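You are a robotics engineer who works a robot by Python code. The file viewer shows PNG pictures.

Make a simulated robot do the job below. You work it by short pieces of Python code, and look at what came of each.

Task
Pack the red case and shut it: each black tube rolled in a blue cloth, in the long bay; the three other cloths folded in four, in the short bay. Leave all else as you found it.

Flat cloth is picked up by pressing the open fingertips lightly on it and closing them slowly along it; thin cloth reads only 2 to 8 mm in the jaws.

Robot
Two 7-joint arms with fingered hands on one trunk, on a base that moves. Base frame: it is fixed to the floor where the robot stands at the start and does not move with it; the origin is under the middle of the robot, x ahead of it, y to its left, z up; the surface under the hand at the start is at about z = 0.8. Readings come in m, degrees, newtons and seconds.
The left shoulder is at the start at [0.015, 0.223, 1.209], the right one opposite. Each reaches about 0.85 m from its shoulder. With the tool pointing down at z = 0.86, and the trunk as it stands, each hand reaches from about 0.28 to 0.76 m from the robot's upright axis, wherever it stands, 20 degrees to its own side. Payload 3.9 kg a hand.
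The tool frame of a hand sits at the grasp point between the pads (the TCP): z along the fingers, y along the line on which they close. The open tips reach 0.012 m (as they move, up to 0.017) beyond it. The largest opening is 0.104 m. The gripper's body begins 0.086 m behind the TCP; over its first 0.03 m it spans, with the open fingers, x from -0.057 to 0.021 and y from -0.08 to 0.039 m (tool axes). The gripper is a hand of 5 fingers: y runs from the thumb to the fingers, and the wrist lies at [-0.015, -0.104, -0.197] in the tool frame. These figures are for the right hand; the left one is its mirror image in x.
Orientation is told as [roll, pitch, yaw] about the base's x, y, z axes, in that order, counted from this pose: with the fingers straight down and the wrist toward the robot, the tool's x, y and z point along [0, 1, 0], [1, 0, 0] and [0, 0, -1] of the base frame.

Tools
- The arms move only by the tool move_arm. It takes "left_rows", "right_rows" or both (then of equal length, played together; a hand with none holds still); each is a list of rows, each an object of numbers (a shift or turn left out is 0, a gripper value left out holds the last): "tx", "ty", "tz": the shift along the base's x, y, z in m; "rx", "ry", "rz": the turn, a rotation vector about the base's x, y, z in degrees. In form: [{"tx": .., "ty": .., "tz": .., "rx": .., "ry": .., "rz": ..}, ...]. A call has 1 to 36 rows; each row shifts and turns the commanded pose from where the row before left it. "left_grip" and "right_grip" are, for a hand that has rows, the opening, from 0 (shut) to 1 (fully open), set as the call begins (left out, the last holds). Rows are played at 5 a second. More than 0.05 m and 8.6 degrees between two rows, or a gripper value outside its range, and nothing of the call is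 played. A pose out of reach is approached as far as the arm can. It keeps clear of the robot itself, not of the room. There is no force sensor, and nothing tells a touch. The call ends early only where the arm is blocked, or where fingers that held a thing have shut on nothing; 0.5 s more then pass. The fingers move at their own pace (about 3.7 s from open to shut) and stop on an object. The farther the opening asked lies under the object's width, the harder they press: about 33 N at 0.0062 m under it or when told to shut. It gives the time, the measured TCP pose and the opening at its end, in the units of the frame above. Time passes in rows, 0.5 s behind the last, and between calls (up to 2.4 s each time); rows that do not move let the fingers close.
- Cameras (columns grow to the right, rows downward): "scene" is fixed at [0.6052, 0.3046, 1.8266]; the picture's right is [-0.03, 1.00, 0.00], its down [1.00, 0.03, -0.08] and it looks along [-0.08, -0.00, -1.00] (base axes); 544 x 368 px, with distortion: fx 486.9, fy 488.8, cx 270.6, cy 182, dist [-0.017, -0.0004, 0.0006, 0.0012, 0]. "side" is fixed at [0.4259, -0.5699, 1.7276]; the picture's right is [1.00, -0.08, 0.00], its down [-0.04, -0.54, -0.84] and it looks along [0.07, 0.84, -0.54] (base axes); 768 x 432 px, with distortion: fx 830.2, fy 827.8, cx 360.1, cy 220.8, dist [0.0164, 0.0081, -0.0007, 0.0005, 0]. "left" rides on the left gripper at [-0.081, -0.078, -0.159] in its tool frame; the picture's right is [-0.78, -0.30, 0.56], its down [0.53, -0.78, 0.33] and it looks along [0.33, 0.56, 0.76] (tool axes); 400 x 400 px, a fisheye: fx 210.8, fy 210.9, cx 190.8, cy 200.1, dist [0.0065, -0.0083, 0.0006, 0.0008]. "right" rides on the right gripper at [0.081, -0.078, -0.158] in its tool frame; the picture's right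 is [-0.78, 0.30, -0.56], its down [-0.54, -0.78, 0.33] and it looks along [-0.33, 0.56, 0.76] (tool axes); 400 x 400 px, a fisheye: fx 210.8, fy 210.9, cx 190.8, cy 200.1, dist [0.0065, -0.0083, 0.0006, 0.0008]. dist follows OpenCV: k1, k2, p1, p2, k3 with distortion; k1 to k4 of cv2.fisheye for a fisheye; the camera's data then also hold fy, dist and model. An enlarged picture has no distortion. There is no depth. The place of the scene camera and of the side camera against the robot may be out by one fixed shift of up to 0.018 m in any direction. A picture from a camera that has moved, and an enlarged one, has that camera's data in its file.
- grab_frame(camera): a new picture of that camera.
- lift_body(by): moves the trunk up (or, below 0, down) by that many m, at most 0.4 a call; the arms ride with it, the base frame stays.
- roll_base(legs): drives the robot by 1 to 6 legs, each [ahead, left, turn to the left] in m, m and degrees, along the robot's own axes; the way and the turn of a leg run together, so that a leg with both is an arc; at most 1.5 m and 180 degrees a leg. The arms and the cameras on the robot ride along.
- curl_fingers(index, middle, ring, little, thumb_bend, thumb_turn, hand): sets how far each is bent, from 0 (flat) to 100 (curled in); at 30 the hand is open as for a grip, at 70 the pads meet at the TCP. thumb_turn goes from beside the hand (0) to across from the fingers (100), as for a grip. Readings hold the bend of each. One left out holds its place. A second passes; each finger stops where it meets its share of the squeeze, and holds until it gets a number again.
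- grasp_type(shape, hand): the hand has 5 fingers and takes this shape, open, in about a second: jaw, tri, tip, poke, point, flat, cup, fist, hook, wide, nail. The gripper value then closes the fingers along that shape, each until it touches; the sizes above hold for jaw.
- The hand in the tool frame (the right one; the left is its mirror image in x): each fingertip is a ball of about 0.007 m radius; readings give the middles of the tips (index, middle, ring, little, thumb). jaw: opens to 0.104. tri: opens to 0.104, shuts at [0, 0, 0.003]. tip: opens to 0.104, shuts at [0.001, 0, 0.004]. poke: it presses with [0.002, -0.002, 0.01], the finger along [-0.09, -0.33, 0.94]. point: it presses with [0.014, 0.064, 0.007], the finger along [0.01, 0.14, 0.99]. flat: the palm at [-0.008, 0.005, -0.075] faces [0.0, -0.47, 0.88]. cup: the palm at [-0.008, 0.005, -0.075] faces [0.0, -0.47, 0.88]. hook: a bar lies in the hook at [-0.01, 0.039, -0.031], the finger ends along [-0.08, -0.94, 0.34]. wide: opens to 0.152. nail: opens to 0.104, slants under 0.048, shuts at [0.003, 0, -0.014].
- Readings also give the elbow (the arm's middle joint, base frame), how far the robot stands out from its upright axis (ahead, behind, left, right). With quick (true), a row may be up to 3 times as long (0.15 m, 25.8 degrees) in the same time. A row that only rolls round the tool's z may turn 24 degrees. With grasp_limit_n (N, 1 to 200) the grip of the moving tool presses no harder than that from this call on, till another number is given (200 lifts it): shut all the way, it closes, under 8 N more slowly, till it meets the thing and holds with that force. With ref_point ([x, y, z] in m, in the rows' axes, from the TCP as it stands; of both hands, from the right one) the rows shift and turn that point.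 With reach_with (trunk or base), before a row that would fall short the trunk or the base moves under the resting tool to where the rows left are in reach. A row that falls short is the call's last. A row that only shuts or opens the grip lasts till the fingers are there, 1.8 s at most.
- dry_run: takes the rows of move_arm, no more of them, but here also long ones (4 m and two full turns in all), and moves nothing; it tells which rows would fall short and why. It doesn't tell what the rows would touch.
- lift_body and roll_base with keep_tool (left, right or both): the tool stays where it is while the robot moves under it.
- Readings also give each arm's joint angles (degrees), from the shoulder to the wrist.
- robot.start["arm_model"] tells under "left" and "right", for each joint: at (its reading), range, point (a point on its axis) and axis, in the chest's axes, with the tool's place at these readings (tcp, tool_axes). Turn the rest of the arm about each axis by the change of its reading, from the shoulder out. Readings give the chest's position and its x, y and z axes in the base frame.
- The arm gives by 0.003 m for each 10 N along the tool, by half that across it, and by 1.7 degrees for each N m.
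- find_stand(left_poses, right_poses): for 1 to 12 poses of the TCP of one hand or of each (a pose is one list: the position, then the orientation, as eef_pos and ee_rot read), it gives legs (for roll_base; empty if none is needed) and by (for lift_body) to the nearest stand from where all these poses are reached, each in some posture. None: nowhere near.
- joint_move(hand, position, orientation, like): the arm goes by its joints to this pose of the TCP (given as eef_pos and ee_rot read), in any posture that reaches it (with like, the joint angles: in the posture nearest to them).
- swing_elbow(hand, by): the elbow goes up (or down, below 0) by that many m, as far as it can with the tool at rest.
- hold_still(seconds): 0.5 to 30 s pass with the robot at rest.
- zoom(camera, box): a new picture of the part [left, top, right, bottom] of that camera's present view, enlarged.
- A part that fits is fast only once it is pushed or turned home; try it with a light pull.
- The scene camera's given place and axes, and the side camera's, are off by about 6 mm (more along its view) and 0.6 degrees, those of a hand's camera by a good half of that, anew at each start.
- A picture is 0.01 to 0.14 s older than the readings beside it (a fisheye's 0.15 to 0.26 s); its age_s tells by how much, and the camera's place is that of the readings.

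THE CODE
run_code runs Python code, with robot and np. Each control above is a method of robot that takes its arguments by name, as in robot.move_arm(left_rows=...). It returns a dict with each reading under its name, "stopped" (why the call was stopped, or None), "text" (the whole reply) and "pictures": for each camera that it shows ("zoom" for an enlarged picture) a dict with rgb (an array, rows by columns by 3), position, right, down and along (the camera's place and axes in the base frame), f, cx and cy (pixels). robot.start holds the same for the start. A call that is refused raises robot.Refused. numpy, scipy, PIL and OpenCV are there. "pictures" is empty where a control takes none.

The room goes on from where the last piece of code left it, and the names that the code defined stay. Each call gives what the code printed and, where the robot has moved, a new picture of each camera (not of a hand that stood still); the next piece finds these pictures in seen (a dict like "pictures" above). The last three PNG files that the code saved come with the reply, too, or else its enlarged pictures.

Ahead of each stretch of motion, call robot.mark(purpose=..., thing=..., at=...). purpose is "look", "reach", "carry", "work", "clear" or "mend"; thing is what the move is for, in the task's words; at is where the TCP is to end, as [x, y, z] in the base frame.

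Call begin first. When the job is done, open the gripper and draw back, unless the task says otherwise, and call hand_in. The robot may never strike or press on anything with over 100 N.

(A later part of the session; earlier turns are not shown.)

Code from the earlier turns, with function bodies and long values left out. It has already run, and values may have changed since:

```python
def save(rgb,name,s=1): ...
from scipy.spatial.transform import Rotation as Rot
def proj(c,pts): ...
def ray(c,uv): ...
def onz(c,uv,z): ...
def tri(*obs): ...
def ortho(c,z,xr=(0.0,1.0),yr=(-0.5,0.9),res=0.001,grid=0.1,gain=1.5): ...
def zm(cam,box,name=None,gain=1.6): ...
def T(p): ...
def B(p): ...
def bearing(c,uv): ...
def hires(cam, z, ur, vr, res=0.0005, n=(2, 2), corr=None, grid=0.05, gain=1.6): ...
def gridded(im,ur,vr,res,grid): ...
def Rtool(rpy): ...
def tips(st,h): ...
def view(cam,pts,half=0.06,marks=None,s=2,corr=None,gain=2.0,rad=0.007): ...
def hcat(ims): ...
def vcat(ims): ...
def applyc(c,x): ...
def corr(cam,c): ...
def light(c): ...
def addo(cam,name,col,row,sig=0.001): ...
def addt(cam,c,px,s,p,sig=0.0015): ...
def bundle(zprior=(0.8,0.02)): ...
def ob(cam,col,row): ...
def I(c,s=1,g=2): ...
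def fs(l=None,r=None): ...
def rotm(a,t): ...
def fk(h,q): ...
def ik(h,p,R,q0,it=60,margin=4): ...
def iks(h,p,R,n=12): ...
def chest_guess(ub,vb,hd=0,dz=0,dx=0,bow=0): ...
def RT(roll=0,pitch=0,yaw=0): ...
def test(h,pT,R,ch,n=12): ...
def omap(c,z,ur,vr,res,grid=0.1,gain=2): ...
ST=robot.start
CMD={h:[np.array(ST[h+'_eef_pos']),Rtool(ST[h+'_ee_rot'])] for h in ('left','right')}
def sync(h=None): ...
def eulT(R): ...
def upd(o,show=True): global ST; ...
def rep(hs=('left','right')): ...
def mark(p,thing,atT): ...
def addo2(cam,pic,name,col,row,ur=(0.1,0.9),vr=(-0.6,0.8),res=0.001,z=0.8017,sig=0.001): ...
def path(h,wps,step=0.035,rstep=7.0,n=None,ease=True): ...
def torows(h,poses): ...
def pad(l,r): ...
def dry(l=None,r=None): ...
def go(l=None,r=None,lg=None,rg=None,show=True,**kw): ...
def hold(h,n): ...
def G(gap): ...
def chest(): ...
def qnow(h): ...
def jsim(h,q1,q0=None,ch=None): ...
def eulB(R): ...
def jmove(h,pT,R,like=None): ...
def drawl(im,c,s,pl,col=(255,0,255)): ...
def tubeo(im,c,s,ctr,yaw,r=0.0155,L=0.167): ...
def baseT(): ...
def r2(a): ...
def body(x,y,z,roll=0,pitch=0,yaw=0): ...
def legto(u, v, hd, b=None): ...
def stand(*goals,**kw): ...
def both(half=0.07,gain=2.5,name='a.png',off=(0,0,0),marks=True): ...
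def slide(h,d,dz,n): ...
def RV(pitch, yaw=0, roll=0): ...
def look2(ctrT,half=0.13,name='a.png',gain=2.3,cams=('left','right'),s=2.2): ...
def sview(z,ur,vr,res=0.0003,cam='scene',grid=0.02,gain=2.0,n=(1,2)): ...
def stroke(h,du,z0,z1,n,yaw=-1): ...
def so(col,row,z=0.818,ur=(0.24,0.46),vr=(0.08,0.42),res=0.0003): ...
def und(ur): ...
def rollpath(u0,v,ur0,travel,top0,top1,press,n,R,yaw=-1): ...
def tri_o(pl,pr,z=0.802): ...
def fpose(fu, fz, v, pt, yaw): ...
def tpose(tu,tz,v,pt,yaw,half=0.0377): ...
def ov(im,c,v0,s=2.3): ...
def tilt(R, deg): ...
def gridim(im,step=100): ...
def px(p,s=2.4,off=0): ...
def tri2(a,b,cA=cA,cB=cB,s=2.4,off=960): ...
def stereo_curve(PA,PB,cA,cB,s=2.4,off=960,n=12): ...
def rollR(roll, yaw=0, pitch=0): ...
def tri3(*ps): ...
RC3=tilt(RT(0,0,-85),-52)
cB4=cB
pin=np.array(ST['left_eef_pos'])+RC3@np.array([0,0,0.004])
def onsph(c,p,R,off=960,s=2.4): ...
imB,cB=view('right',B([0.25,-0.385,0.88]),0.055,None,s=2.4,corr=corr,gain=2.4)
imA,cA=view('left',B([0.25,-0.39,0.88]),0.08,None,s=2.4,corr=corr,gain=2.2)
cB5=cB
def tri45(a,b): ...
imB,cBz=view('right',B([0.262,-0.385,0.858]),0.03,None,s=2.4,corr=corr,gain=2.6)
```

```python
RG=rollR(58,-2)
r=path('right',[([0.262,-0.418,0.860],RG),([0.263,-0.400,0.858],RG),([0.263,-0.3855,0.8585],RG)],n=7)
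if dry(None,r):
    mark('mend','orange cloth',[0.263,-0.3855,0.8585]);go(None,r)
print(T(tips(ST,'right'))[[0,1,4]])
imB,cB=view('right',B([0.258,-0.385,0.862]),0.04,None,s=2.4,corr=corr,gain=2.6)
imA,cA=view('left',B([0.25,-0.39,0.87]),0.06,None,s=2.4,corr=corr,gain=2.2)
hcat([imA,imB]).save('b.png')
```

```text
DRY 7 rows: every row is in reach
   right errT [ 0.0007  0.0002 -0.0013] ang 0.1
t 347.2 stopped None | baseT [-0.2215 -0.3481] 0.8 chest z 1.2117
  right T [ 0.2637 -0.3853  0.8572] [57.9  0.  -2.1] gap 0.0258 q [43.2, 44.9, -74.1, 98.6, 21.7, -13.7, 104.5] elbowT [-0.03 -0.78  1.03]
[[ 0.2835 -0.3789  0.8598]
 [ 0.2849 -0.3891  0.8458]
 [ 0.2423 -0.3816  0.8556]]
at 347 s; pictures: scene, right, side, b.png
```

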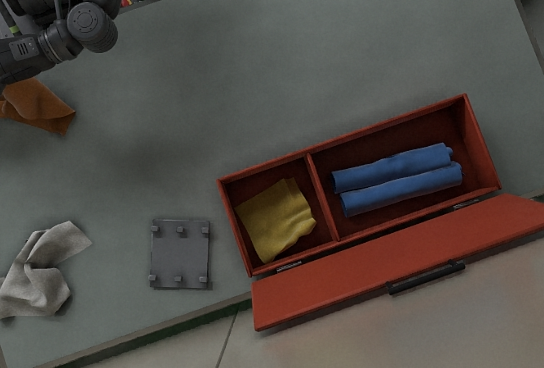

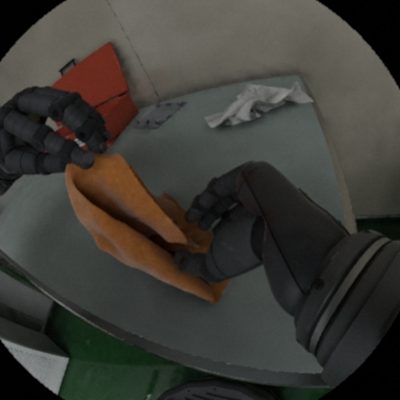

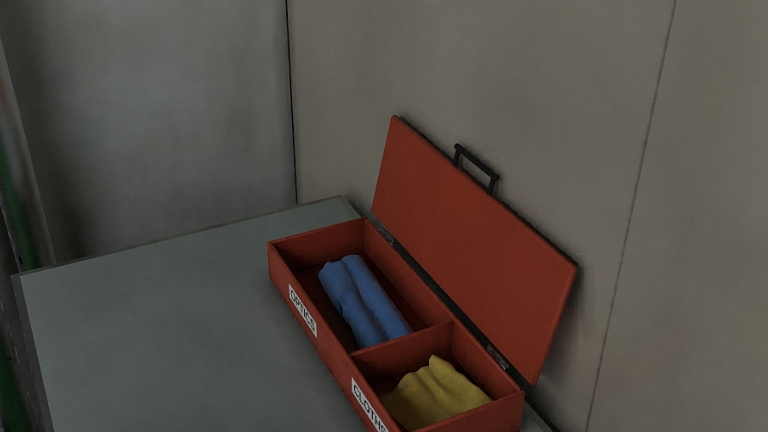

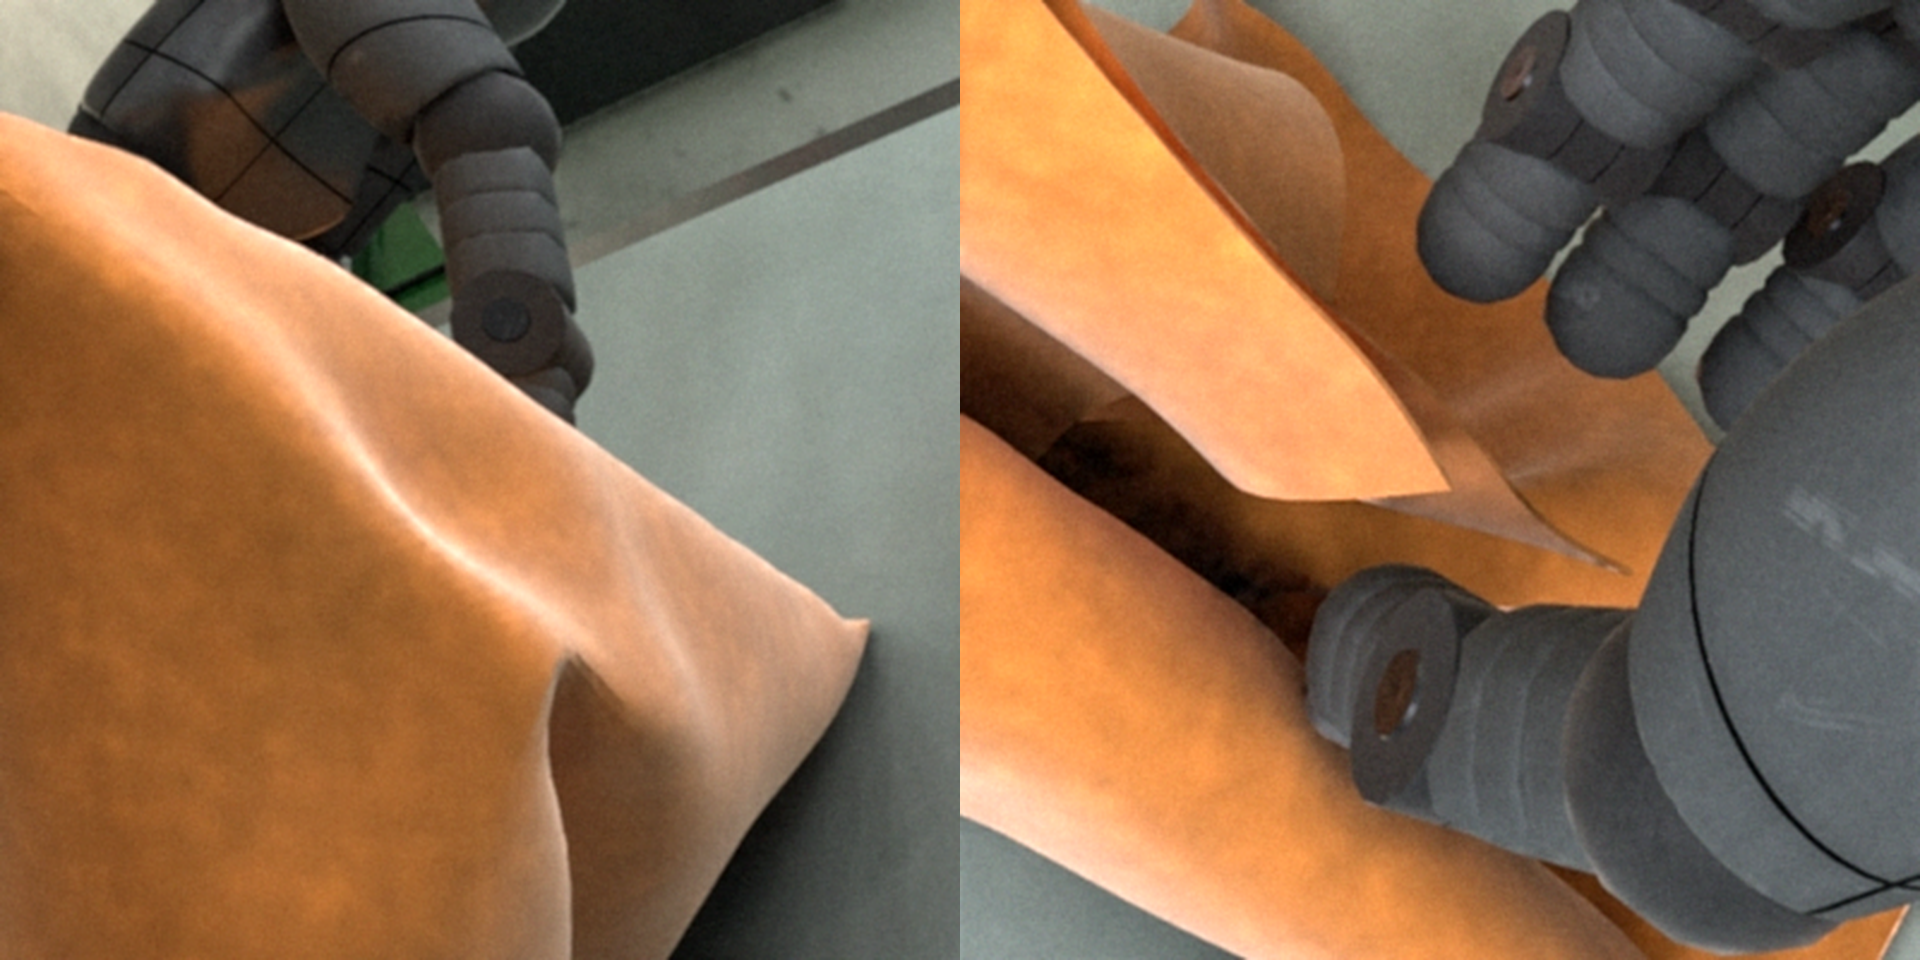

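```python
r=path('right',[([0.262,-0.385,0.8595],RG)],n=1);r+=[r[-1]]*6
go(None,r,rg=0)
print(np.array(ST['right_fingertips'])[[0,1,4]])
imB,cB=view('right',B([0.258,-0.385,0.862]),0.04,None,s=2.4,corr=corr,gain=2.6)
imB.save('b.png')
```

```text
right errT [ 0.0009  0.0002 -0.0009] ang 0.1
t 349.1 stopped None | baseT [-0.2215 -0.3481] 0.8 chest z 1.2117
  right T [ 0.2629 -0.3848  0.8586] [58.   0.  -2.1] gap 0.0 q [43.0, 44.9, -73.9, 99.0, 21.7, -13.9, 104.6] elbowT [-0.03 -0.78  1.03]
[[ 0.007   0.0059  0.0051]
 [-0.012   0.0007  0.0031]
 [ 0.0003 -0.0013  0.002 ]]
at 349 s; pictures: scene, right, side, b.png
```

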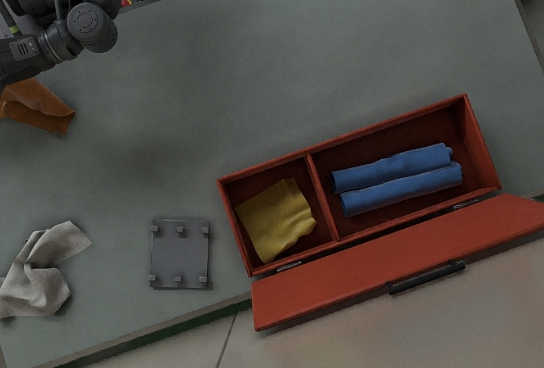

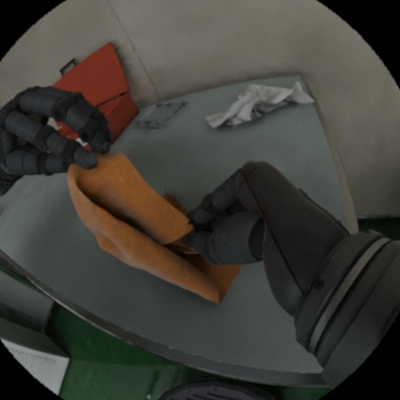

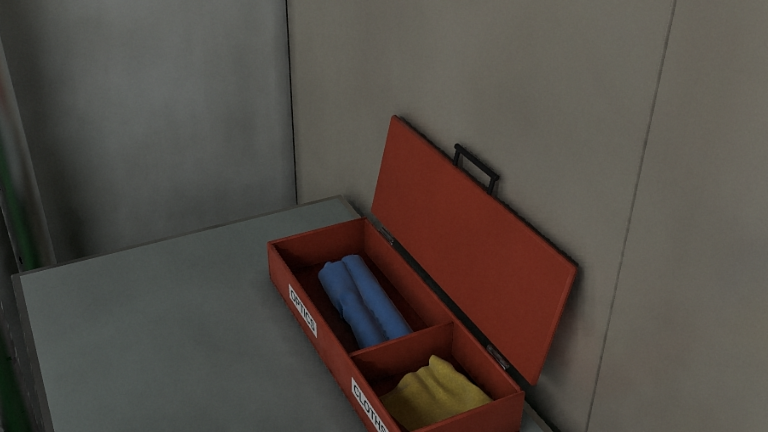

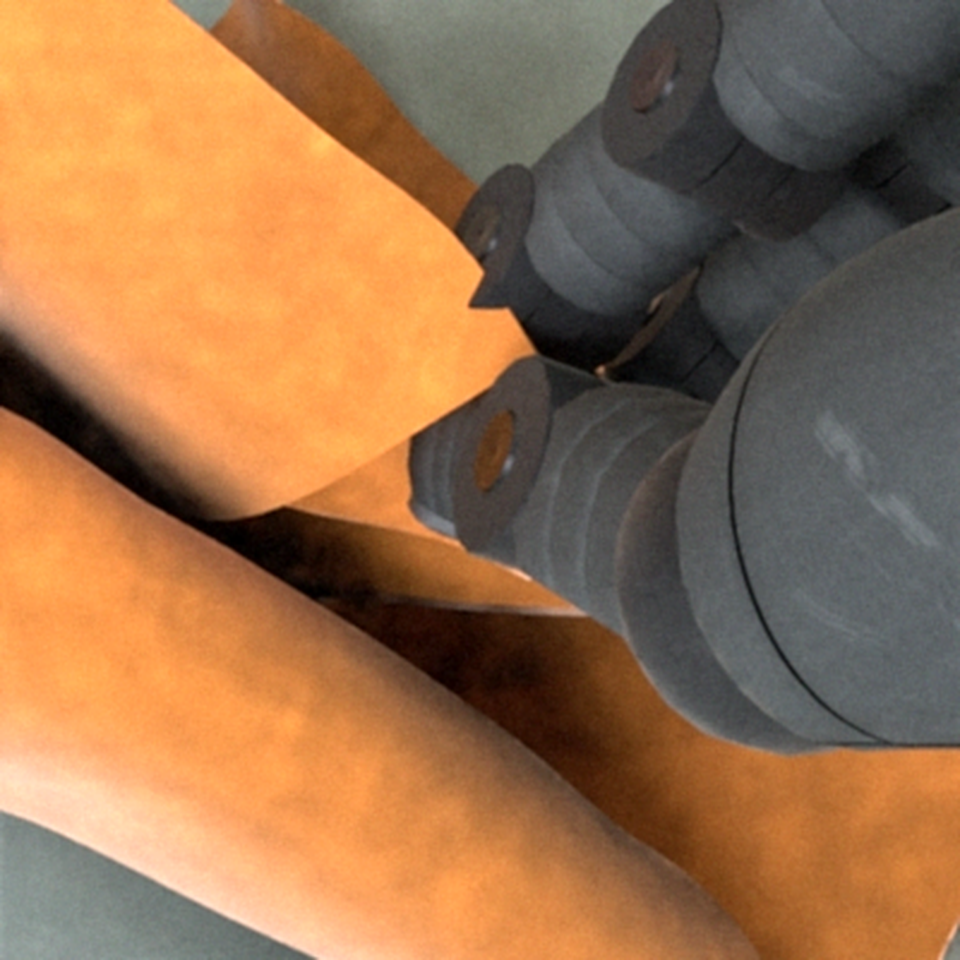

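```python
r=path('right',[([0.272,-0.420,0.880],rollR(50,-2)),([0.283,-0.448,0.935],rollR(32,0))],n=7)
if dry(None,r):
    mark('mend','orange cloth',[0.283,-0.448,0.935]);go(None,r)
print(np.array(ST['right_fingertips'])[[0,1,4]])
imB,cB=view('right',B([0.27,-0.39,0.90]),0.10,None,s=2.4,corr=corr,gain=2.4)
imA,cA=view('left',B([0.27,-0.39,0.90]),0.12,None,s=2.4,corr=corr,gain=2.2)
hcat([imA,imB]).save('b.png')
```

```text
DRY 7 rows: every row is in reach
   right errT [ 0.0002  0.0004 -0.0014] ang 0.2
t 351.4 stopped None | baseT [-0.2215 -0.3481] 0.8 chest z 1.2113
  right T [ 0.2832 -0.4476  0.9336] [31.9  0.1 -0.1] gap 0.0 q [79.0, 51.7, -96.5, 109.1, 46.5, -37.3, 89.3] elbowT [ 0.01 -0.81  1.16]
[[ 0.007   0.0059  0.0051]
 [-0.012   0.0007  0.0024]
 [ 0.0003 -0.0013  0.002 ]]
at 352 s; pictures: scene, right, side, b.png
```

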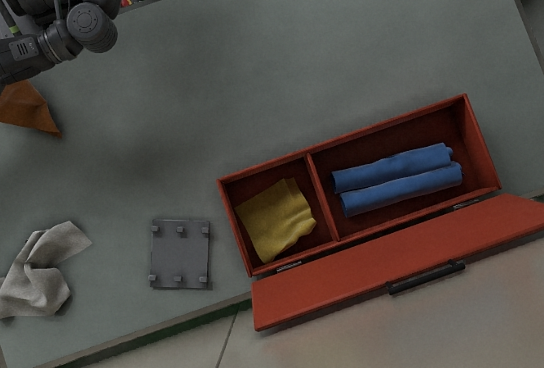

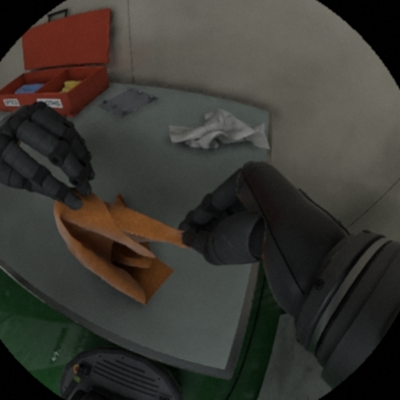

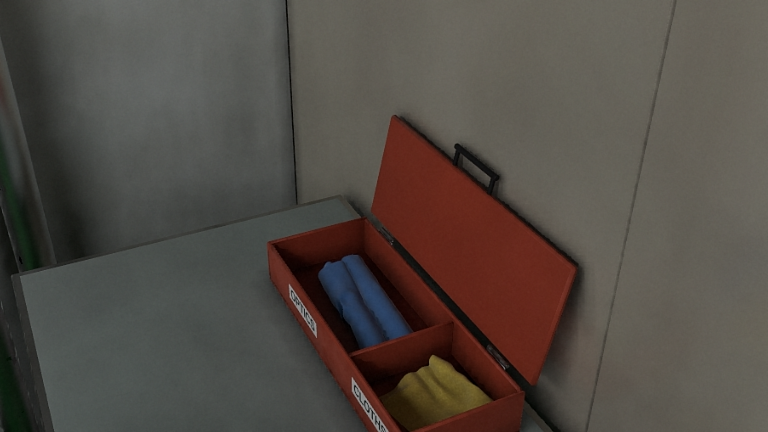

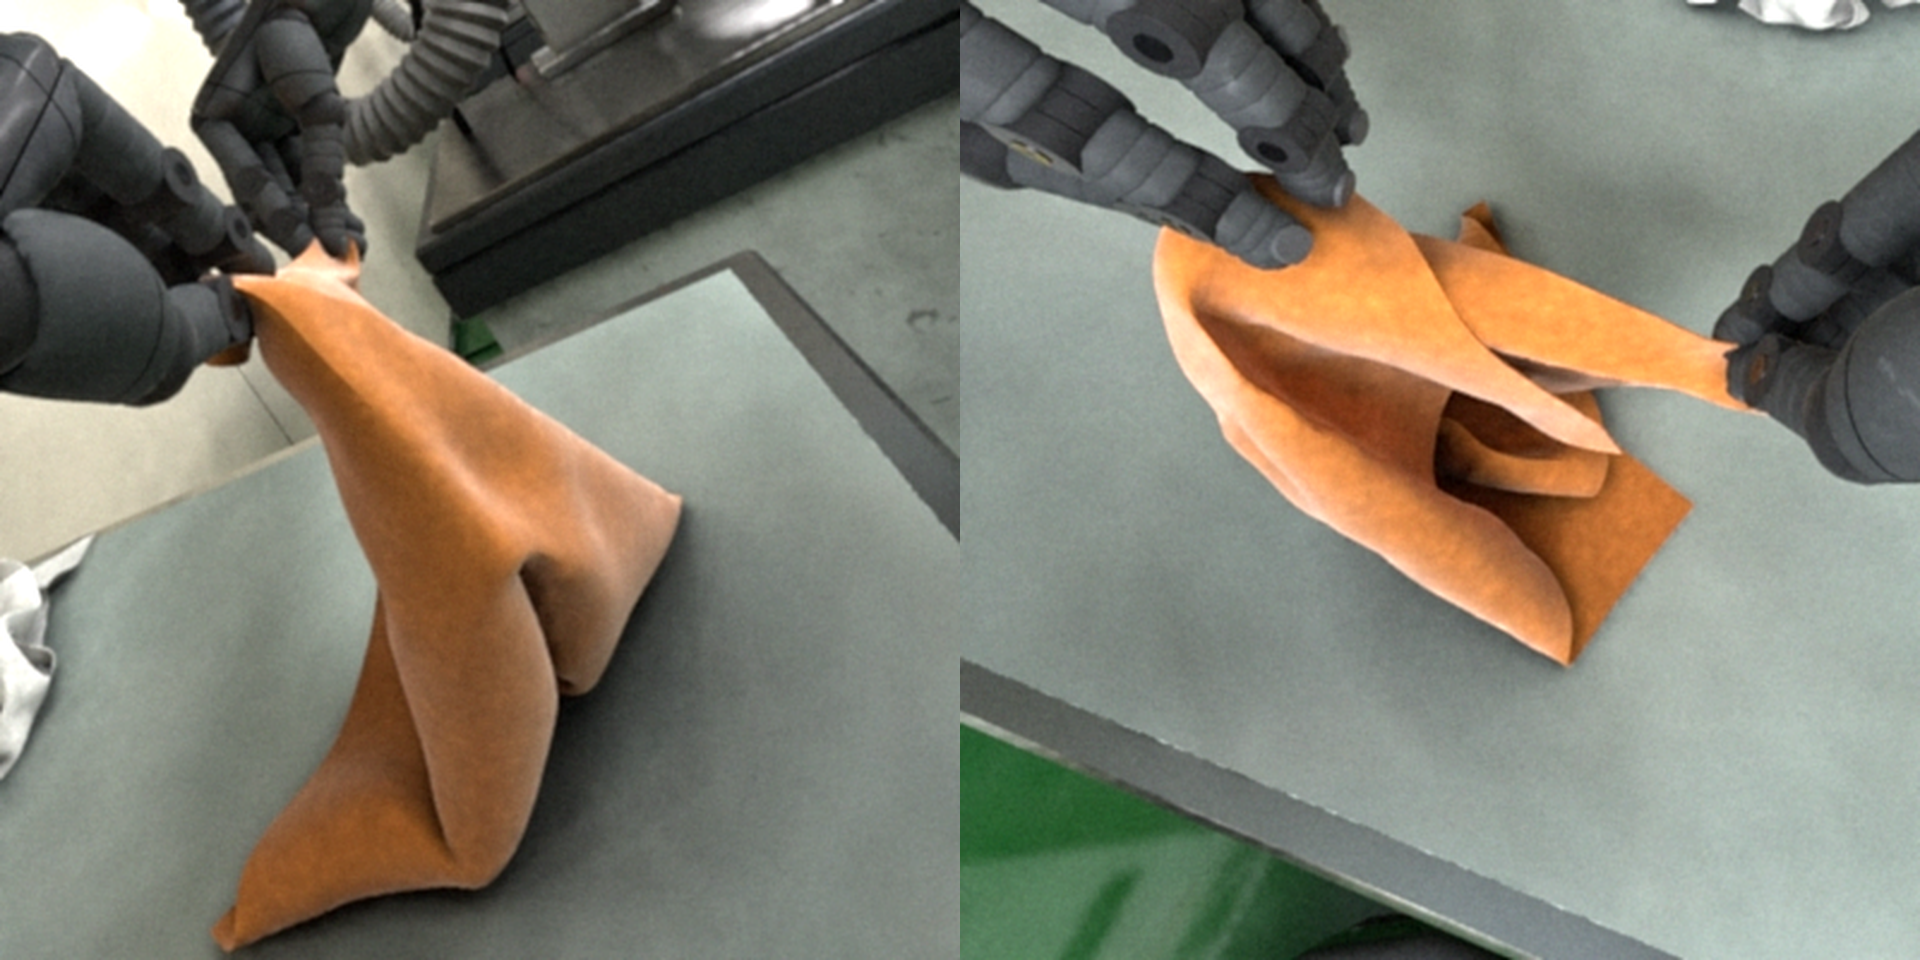

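```python
RLg=rollR(-50,0)
r=path('right',[([0.287,-0.447,0.985],rollR(22,0))],n=4)+[]
l=path('left',[([0.270,-0.332,0.975],RC3)],n=4)
CMDs={h:[x.copy() for x in CMD[h]] for h in CMD}
CMD['right']=list(r[-1]);CMD['left']=list(l[-1])
r+=path('right',[([0.293,-0.435,1.05],rollR(10,2)),([0.30,-0.40,1.125],rollR(-5,5))],n=13)
l+=path('left',[([0.268,-0.295,0.975],tilt(RT(0,0,-80),-48)),([0.27,-0.22,0.94],Rot.from_rotvec(B([np.radians(-46),0,0])).as_matrix()@RT(0,0,-40)),([0.28,-0.20,0.905],RLg)],n=13)
CMD.update(CMDs)
if dry(l,r):
    mark('mend','orange cloth',[0.30,-0.40,1.125]);go(l,r,lg=G(0.04))
imB,cB=view('right',B([0.29,-0.38,0.92]),0.14,None,s=2.4,corr=corr,gain=2.4)
imA,cA=view('left',B([0.29,-0.38,0.94]),0.17,None,s=2.4,corr=corr,gain=2.2)
hcat([imA,imB]).save('b.png')
```

```text
DRY 17 rows: every row is in reach
   left errT [ 0.0001 -0.0001 -0.0007] ang 0.2
   right errT [ 0.0006 -0.0008 -0.0015] ang 0.3
t 356.2 stopped None | baseT [-0.2215 -0.348 ] 0.8 chest z 1.2117
  left T [ 0.2801 -0.2001  0.9043] [-50.1  -0.2  -0.1] gap 0.0415 q [86.3, 54.0, -119.7, 99.5, 134.0, 2.8, 10.9] elbowT [-0.01  0.14  1.18]
  right T [ 0.3006 -0.4008  1.1235] [-4.9  0.   5.3] gap 0.0 q [111.5, 26.3, -96.5, 98.2, 72.5, -79.9, 68.2] elbowT [ 0.08 -0.69  1.32]
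at 357 s; pictures: scene, right, left, side, b.png
```

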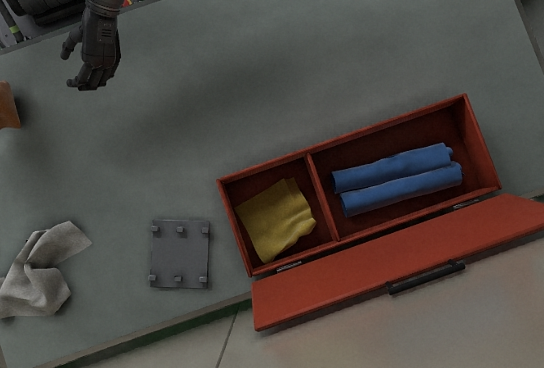

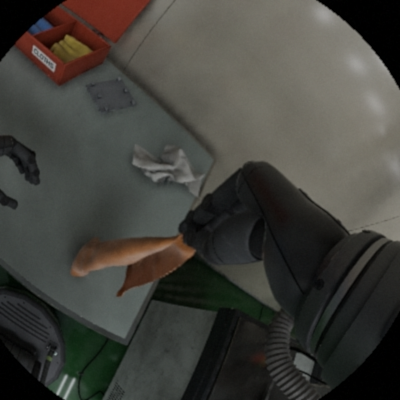

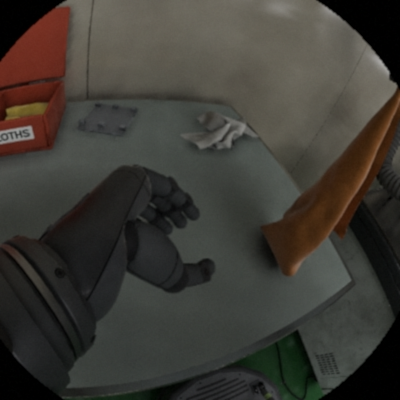

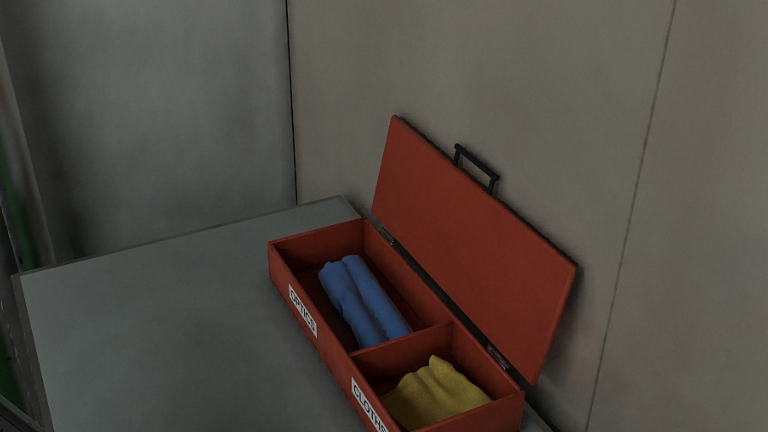

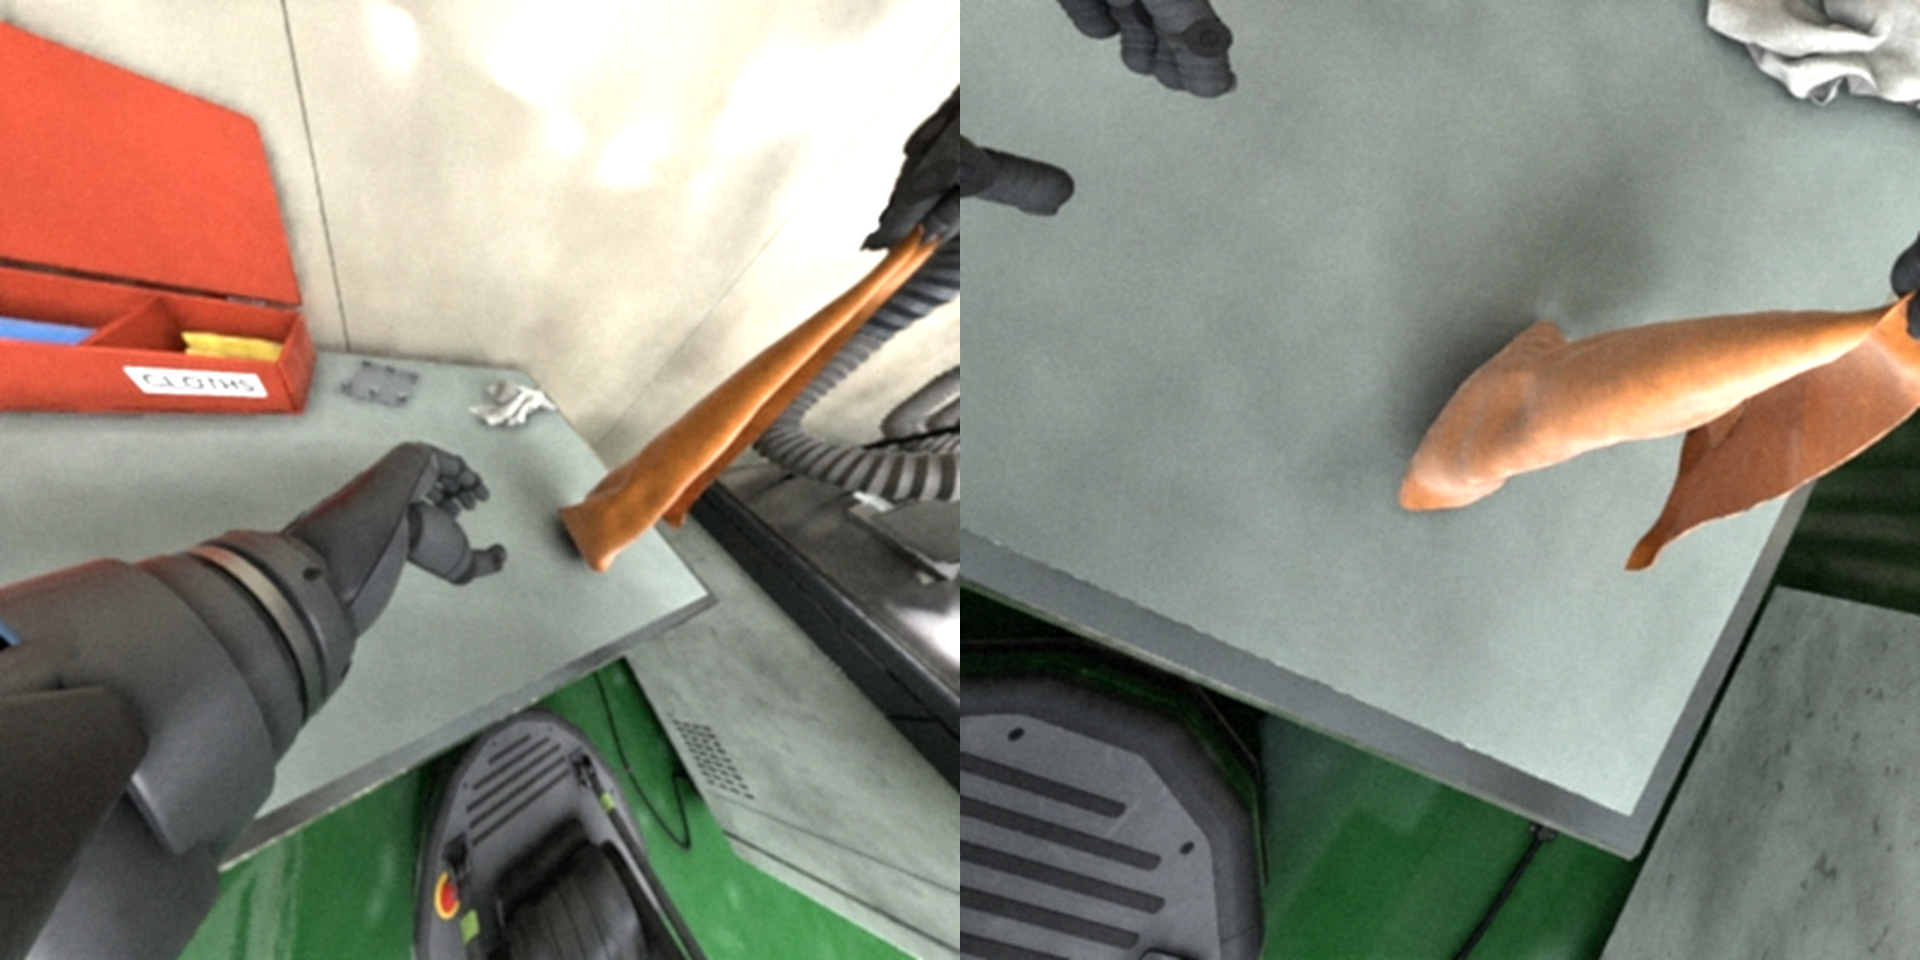

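```python
imB,cB=view('right',B([0.29,-0.40,0.93]),0.11,None,s=2.4,corr=corr,gain=2.4)
imA,cA=view('left',B([0.29,-0.40,0.88]),0.11,None,s=2.4,corr=corr,gain=2.2)
hcat([imA,imB]).save('b.png')
hcat([view('left',B([0.30,-0.40,1.06]),0.09,None,s=2.0,corr=corr,gain=2.2)[0],view('scene',B([0.30,-0.38,0.83]),0.09,None,s=1.4,corr=corr,gain=2.2)[0]]).save('a.png')
print(T(np.array(cA['position'])),T(np.array(cB['position'])))
```

```text
[ 0.2008 -0.127   1.0713] [ 0.21   -0.3112  1.2767]
at 358 s; pictures: b.png, a.png
```

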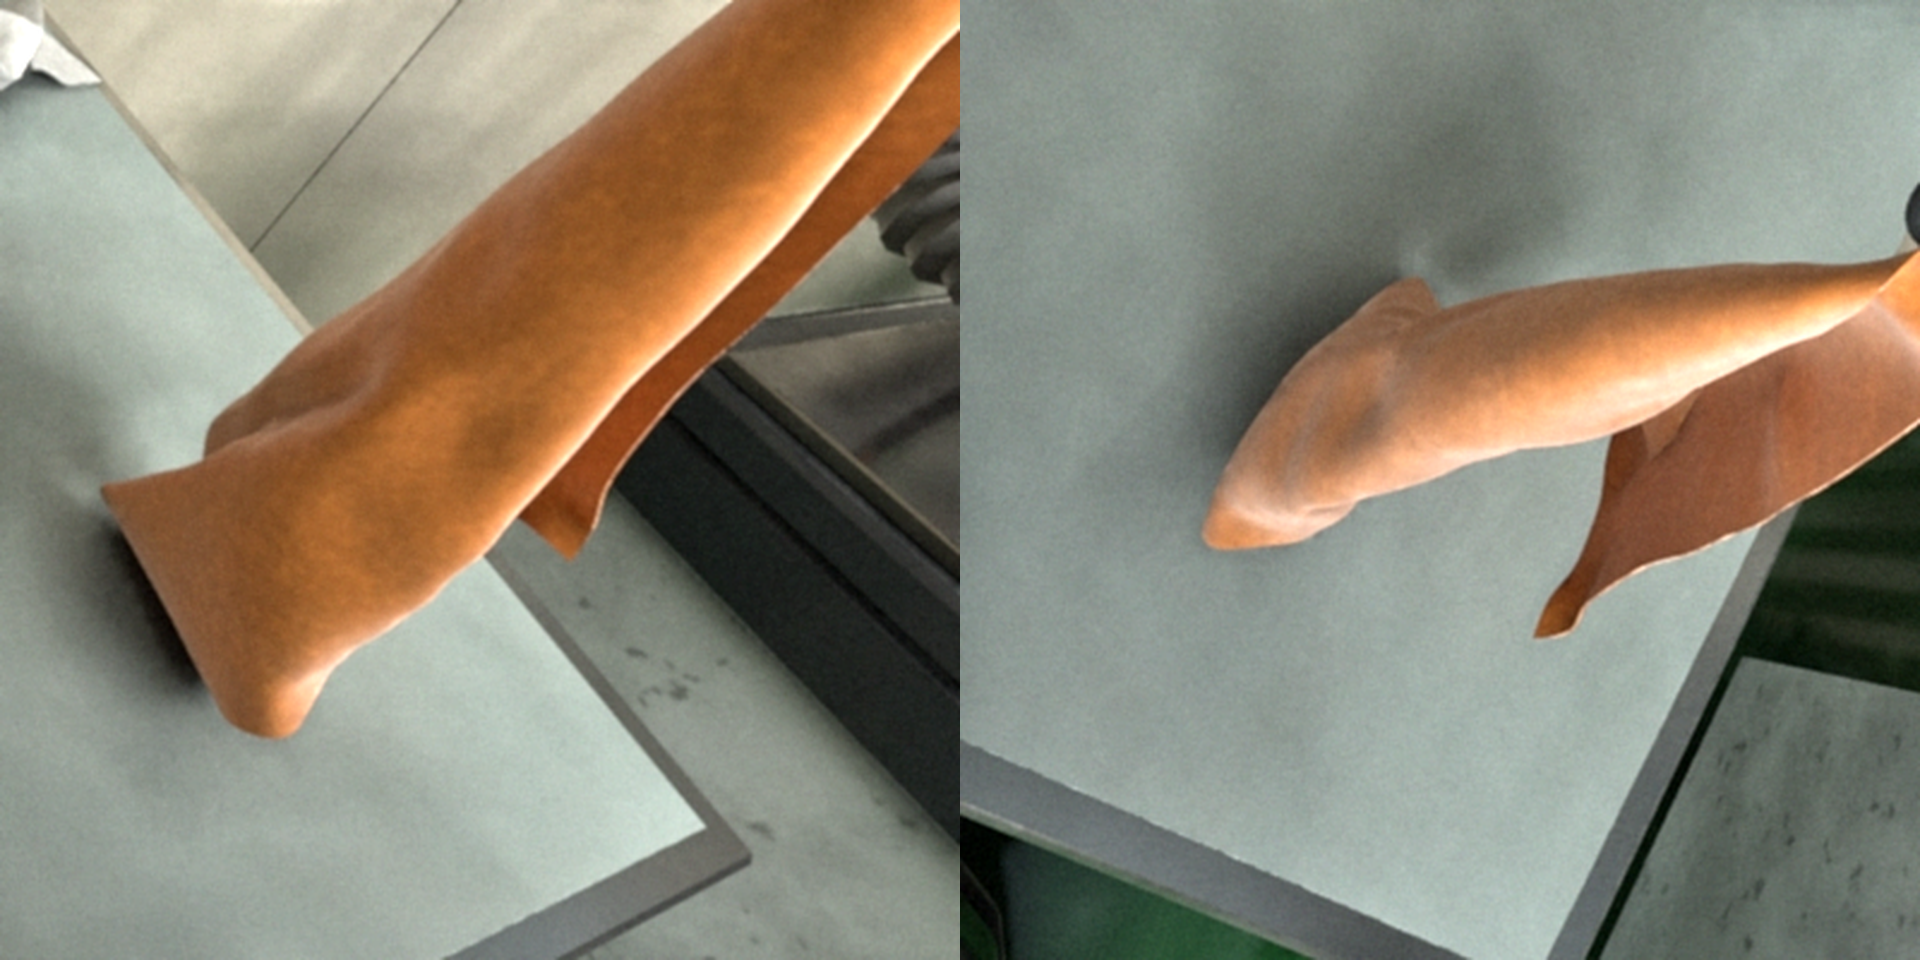

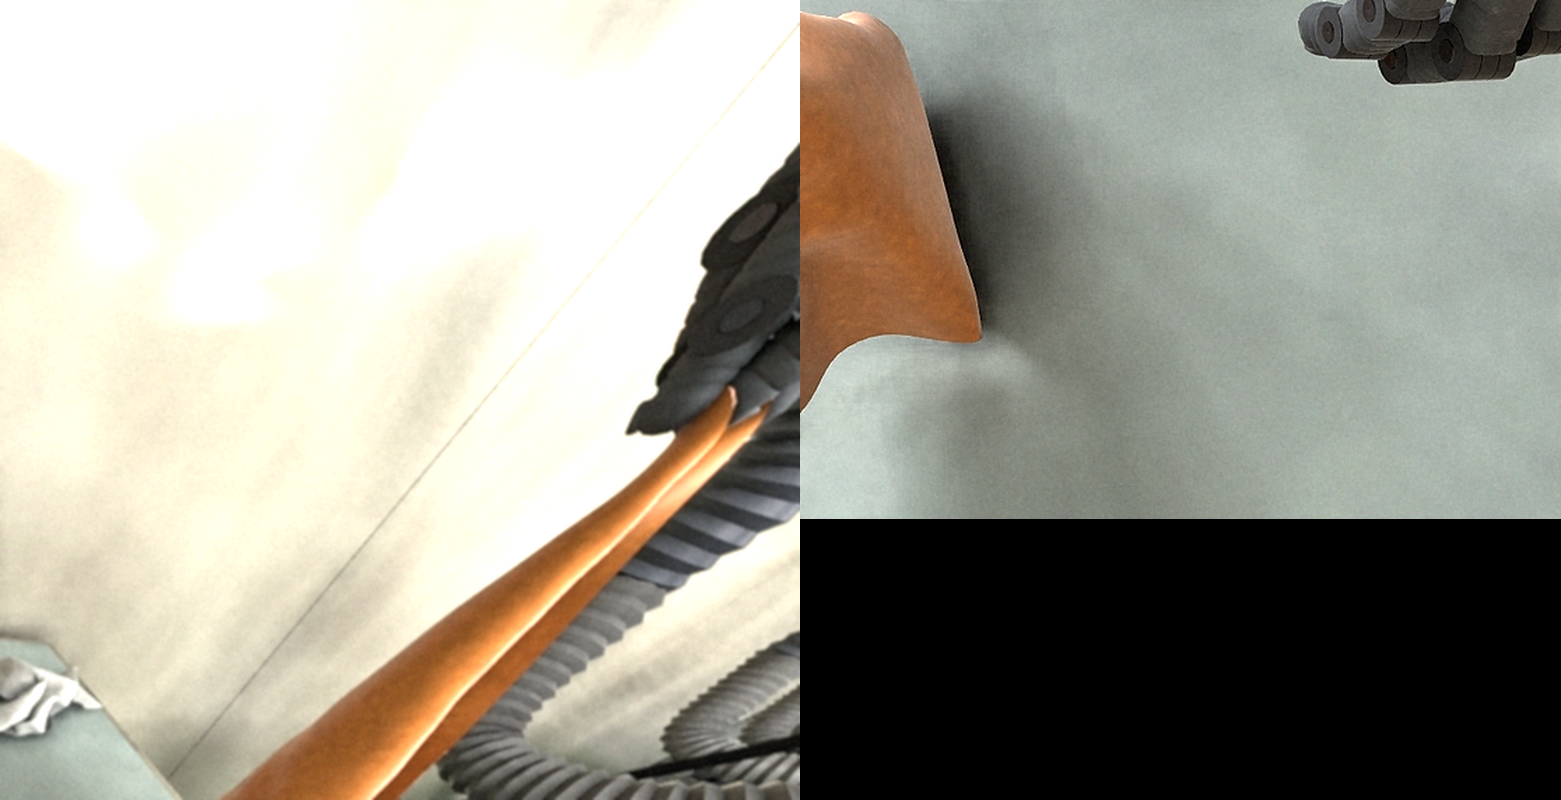

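```python
for yw in (-35,-25,-15):
    r=path('right',[([0.315,-0.385,1.185],rollR(0,yw))],n=7)
    if dry(None,r): break
mark('mend','orange cloth',[0.315,-0.385,1.185]);go(None,r)
imB,cB=view('right',B([0.30,-0.385,0.97]),0.11,None,s=2.4,corr=corr,gain=2.4)
imA,cA=view('left',B([0.30,-0.385,0.92]),0.12,None,s=2.4,corr=corr,gain=2.2)
hcat([imA,imB]).save('b.png')
```

```text
DRY 7 rows: every row is in reach
   right errT [ 0.0004  0.     -0.0003] ang 0.3
t 359.4 stopped None | baseT [-0.2215 -0.3481] 0.8 chest z 1.2108
  right T [ 0.3154 -0.385   1.1847] [  0.    0.2 -34.8] gap 0.0 q [117.3, 12.0, -96.2, 79.3, 78.7, -100.9, 97.7] elbowT [ 0.09 -0.61  1.35]
at 360 s; pictures: scene, right, side, b.png
```

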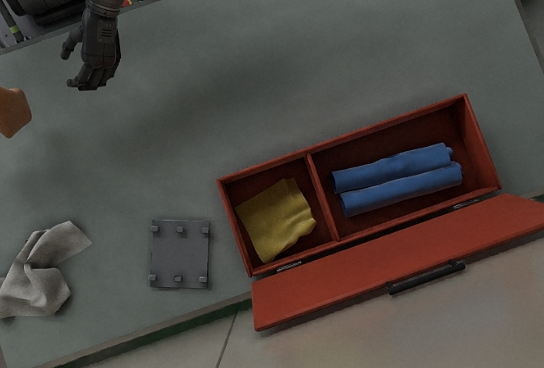

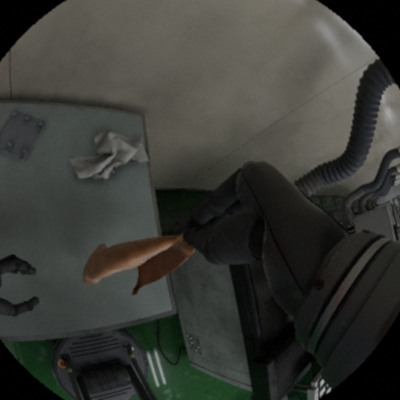

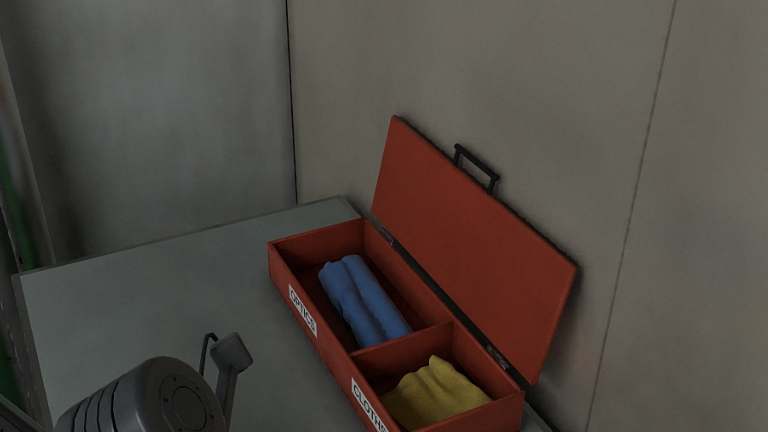

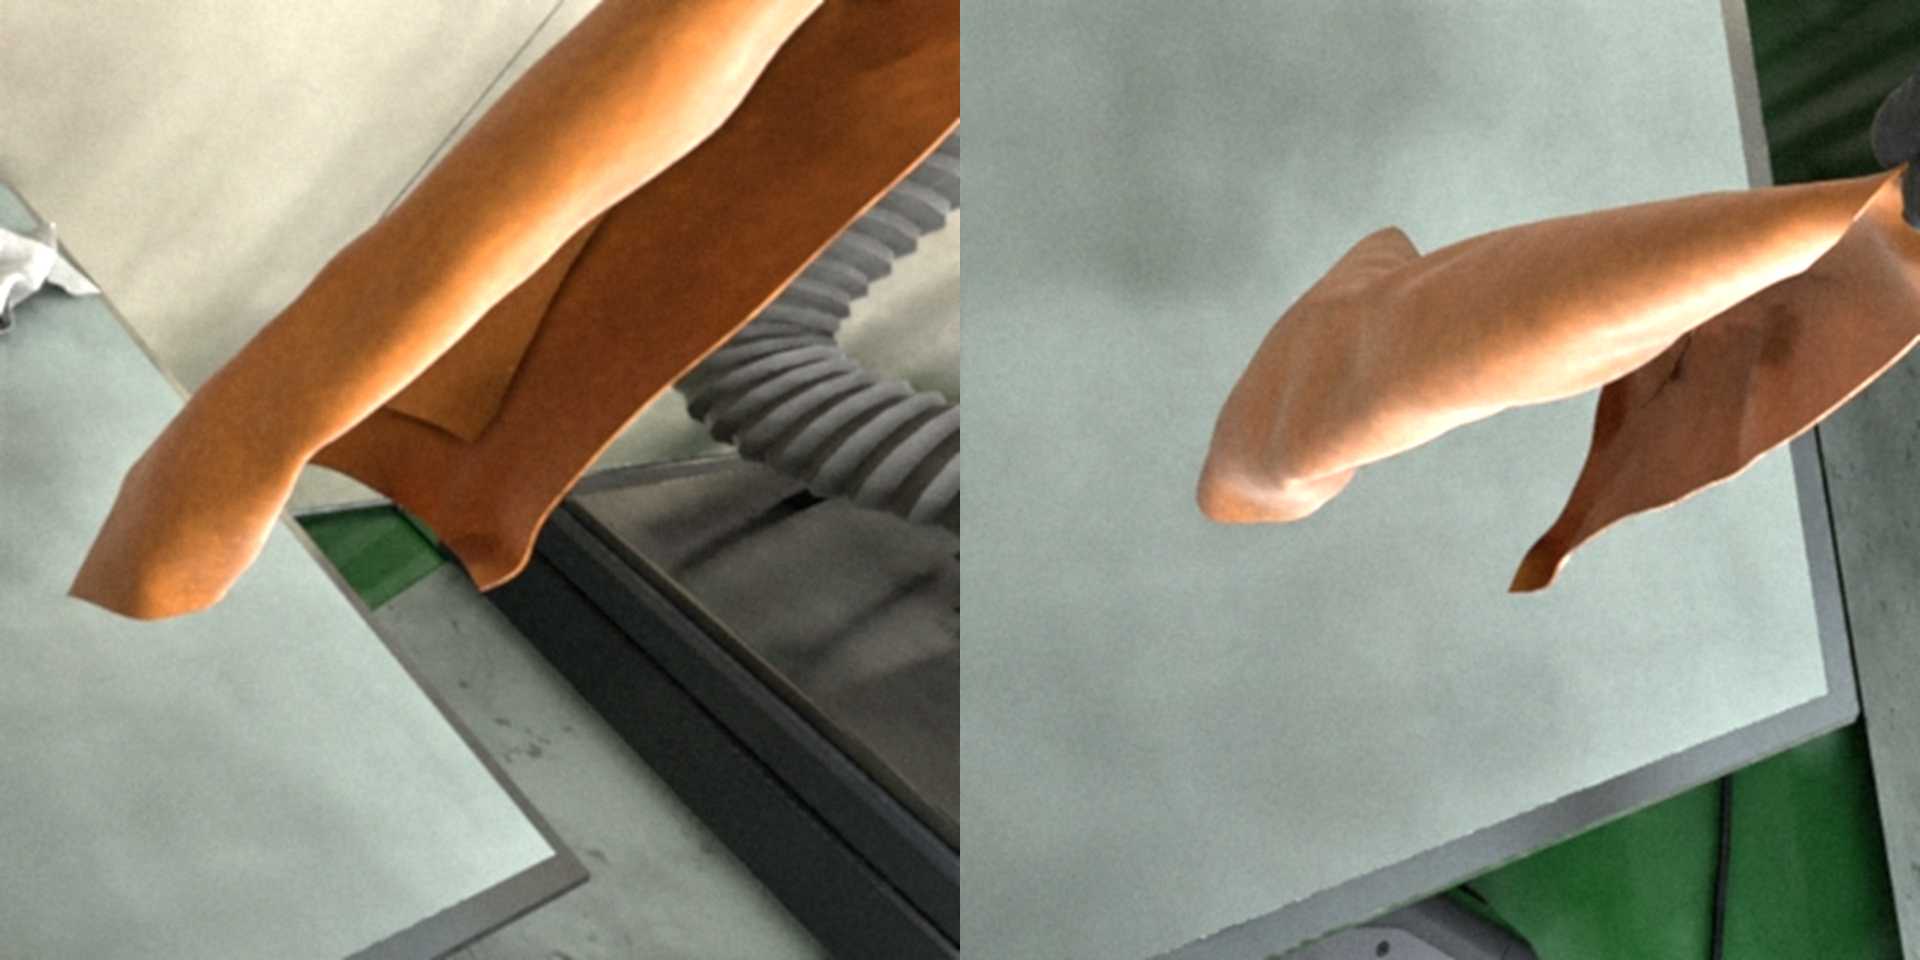

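```python
import inspect
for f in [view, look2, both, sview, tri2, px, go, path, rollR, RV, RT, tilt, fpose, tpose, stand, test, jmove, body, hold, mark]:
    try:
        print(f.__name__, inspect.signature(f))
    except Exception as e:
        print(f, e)
rep()
from PIL import Image
P={}
for c in ['scene','side','left','right']:
    r=robot.grab_frame(camera=c)
    P[c]=r['pictures'][c]
im1=np.concatenate([np.array(Image.fromarray(P['left']['rgb']).resize((900,900),Image.BICUBIC)),np.array(Image.fromarray(P['right']['rgb']).resize((900,900),Image.BICUBIC))],axis=1)
Image.fromarray(im1).save('a.png')
Image.fromarray(P['side']['rgb']).resize((1536,864),Image.BICUBIC).save('b.png')
Image.fromarray(P['scene']['rgb']).resize((1360,920),Image.BICUBIC).save('c.png')
```

```text
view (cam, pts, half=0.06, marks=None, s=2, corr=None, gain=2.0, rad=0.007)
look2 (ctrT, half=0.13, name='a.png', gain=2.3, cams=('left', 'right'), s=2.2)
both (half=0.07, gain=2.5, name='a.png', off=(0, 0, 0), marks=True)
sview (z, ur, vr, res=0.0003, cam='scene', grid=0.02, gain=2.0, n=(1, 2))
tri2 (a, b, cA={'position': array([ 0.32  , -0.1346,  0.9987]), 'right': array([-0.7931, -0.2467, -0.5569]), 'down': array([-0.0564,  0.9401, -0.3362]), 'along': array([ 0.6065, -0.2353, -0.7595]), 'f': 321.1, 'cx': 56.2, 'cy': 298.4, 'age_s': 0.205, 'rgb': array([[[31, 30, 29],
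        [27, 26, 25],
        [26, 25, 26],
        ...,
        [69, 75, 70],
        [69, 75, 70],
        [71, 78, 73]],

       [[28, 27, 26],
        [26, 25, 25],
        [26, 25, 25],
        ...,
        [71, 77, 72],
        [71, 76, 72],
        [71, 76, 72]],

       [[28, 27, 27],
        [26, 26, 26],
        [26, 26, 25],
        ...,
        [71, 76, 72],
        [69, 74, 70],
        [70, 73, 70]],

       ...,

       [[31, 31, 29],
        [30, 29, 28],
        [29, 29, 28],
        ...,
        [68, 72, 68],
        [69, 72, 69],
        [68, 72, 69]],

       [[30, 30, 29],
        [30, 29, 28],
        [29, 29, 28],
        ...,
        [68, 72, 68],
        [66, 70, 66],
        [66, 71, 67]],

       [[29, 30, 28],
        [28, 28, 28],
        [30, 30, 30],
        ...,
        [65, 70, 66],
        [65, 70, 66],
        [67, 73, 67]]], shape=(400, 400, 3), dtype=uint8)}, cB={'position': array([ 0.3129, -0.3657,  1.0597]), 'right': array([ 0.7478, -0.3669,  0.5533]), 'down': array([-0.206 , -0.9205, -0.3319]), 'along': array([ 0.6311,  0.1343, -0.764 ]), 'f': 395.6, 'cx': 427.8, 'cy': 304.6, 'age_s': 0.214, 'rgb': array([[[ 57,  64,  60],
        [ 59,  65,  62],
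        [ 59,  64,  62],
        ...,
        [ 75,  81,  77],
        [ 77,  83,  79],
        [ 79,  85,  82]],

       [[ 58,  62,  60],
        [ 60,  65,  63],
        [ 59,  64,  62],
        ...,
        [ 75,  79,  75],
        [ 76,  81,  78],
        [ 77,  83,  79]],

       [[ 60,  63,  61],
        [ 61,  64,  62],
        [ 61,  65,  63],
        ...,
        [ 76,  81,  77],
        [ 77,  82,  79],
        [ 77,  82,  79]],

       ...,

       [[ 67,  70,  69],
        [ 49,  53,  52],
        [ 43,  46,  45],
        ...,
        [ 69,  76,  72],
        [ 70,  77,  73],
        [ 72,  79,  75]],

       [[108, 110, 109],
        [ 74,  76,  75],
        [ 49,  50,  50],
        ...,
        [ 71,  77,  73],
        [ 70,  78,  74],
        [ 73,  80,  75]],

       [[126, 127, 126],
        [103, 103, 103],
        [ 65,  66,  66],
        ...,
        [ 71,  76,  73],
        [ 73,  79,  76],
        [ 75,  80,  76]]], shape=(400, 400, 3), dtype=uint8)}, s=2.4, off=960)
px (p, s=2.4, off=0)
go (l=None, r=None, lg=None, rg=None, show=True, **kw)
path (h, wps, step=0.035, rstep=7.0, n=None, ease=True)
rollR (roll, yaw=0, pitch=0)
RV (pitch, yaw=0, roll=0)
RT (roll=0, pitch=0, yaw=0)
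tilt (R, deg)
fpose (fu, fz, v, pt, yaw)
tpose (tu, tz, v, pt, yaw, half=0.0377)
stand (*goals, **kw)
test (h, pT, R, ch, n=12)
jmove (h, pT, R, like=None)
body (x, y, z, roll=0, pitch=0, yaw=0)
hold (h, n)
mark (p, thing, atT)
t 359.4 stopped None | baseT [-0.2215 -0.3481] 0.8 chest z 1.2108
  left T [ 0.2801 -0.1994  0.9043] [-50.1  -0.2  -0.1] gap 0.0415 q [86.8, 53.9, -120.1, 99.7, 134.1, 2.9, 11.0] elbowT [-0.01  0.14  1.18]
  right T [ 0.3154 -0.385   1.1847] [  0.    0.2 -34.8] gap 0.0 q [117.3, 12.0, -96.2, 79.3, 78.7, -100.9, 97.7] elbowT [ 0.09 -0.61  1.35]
at 362 s; pictures: a.png, b.png, c.png
```

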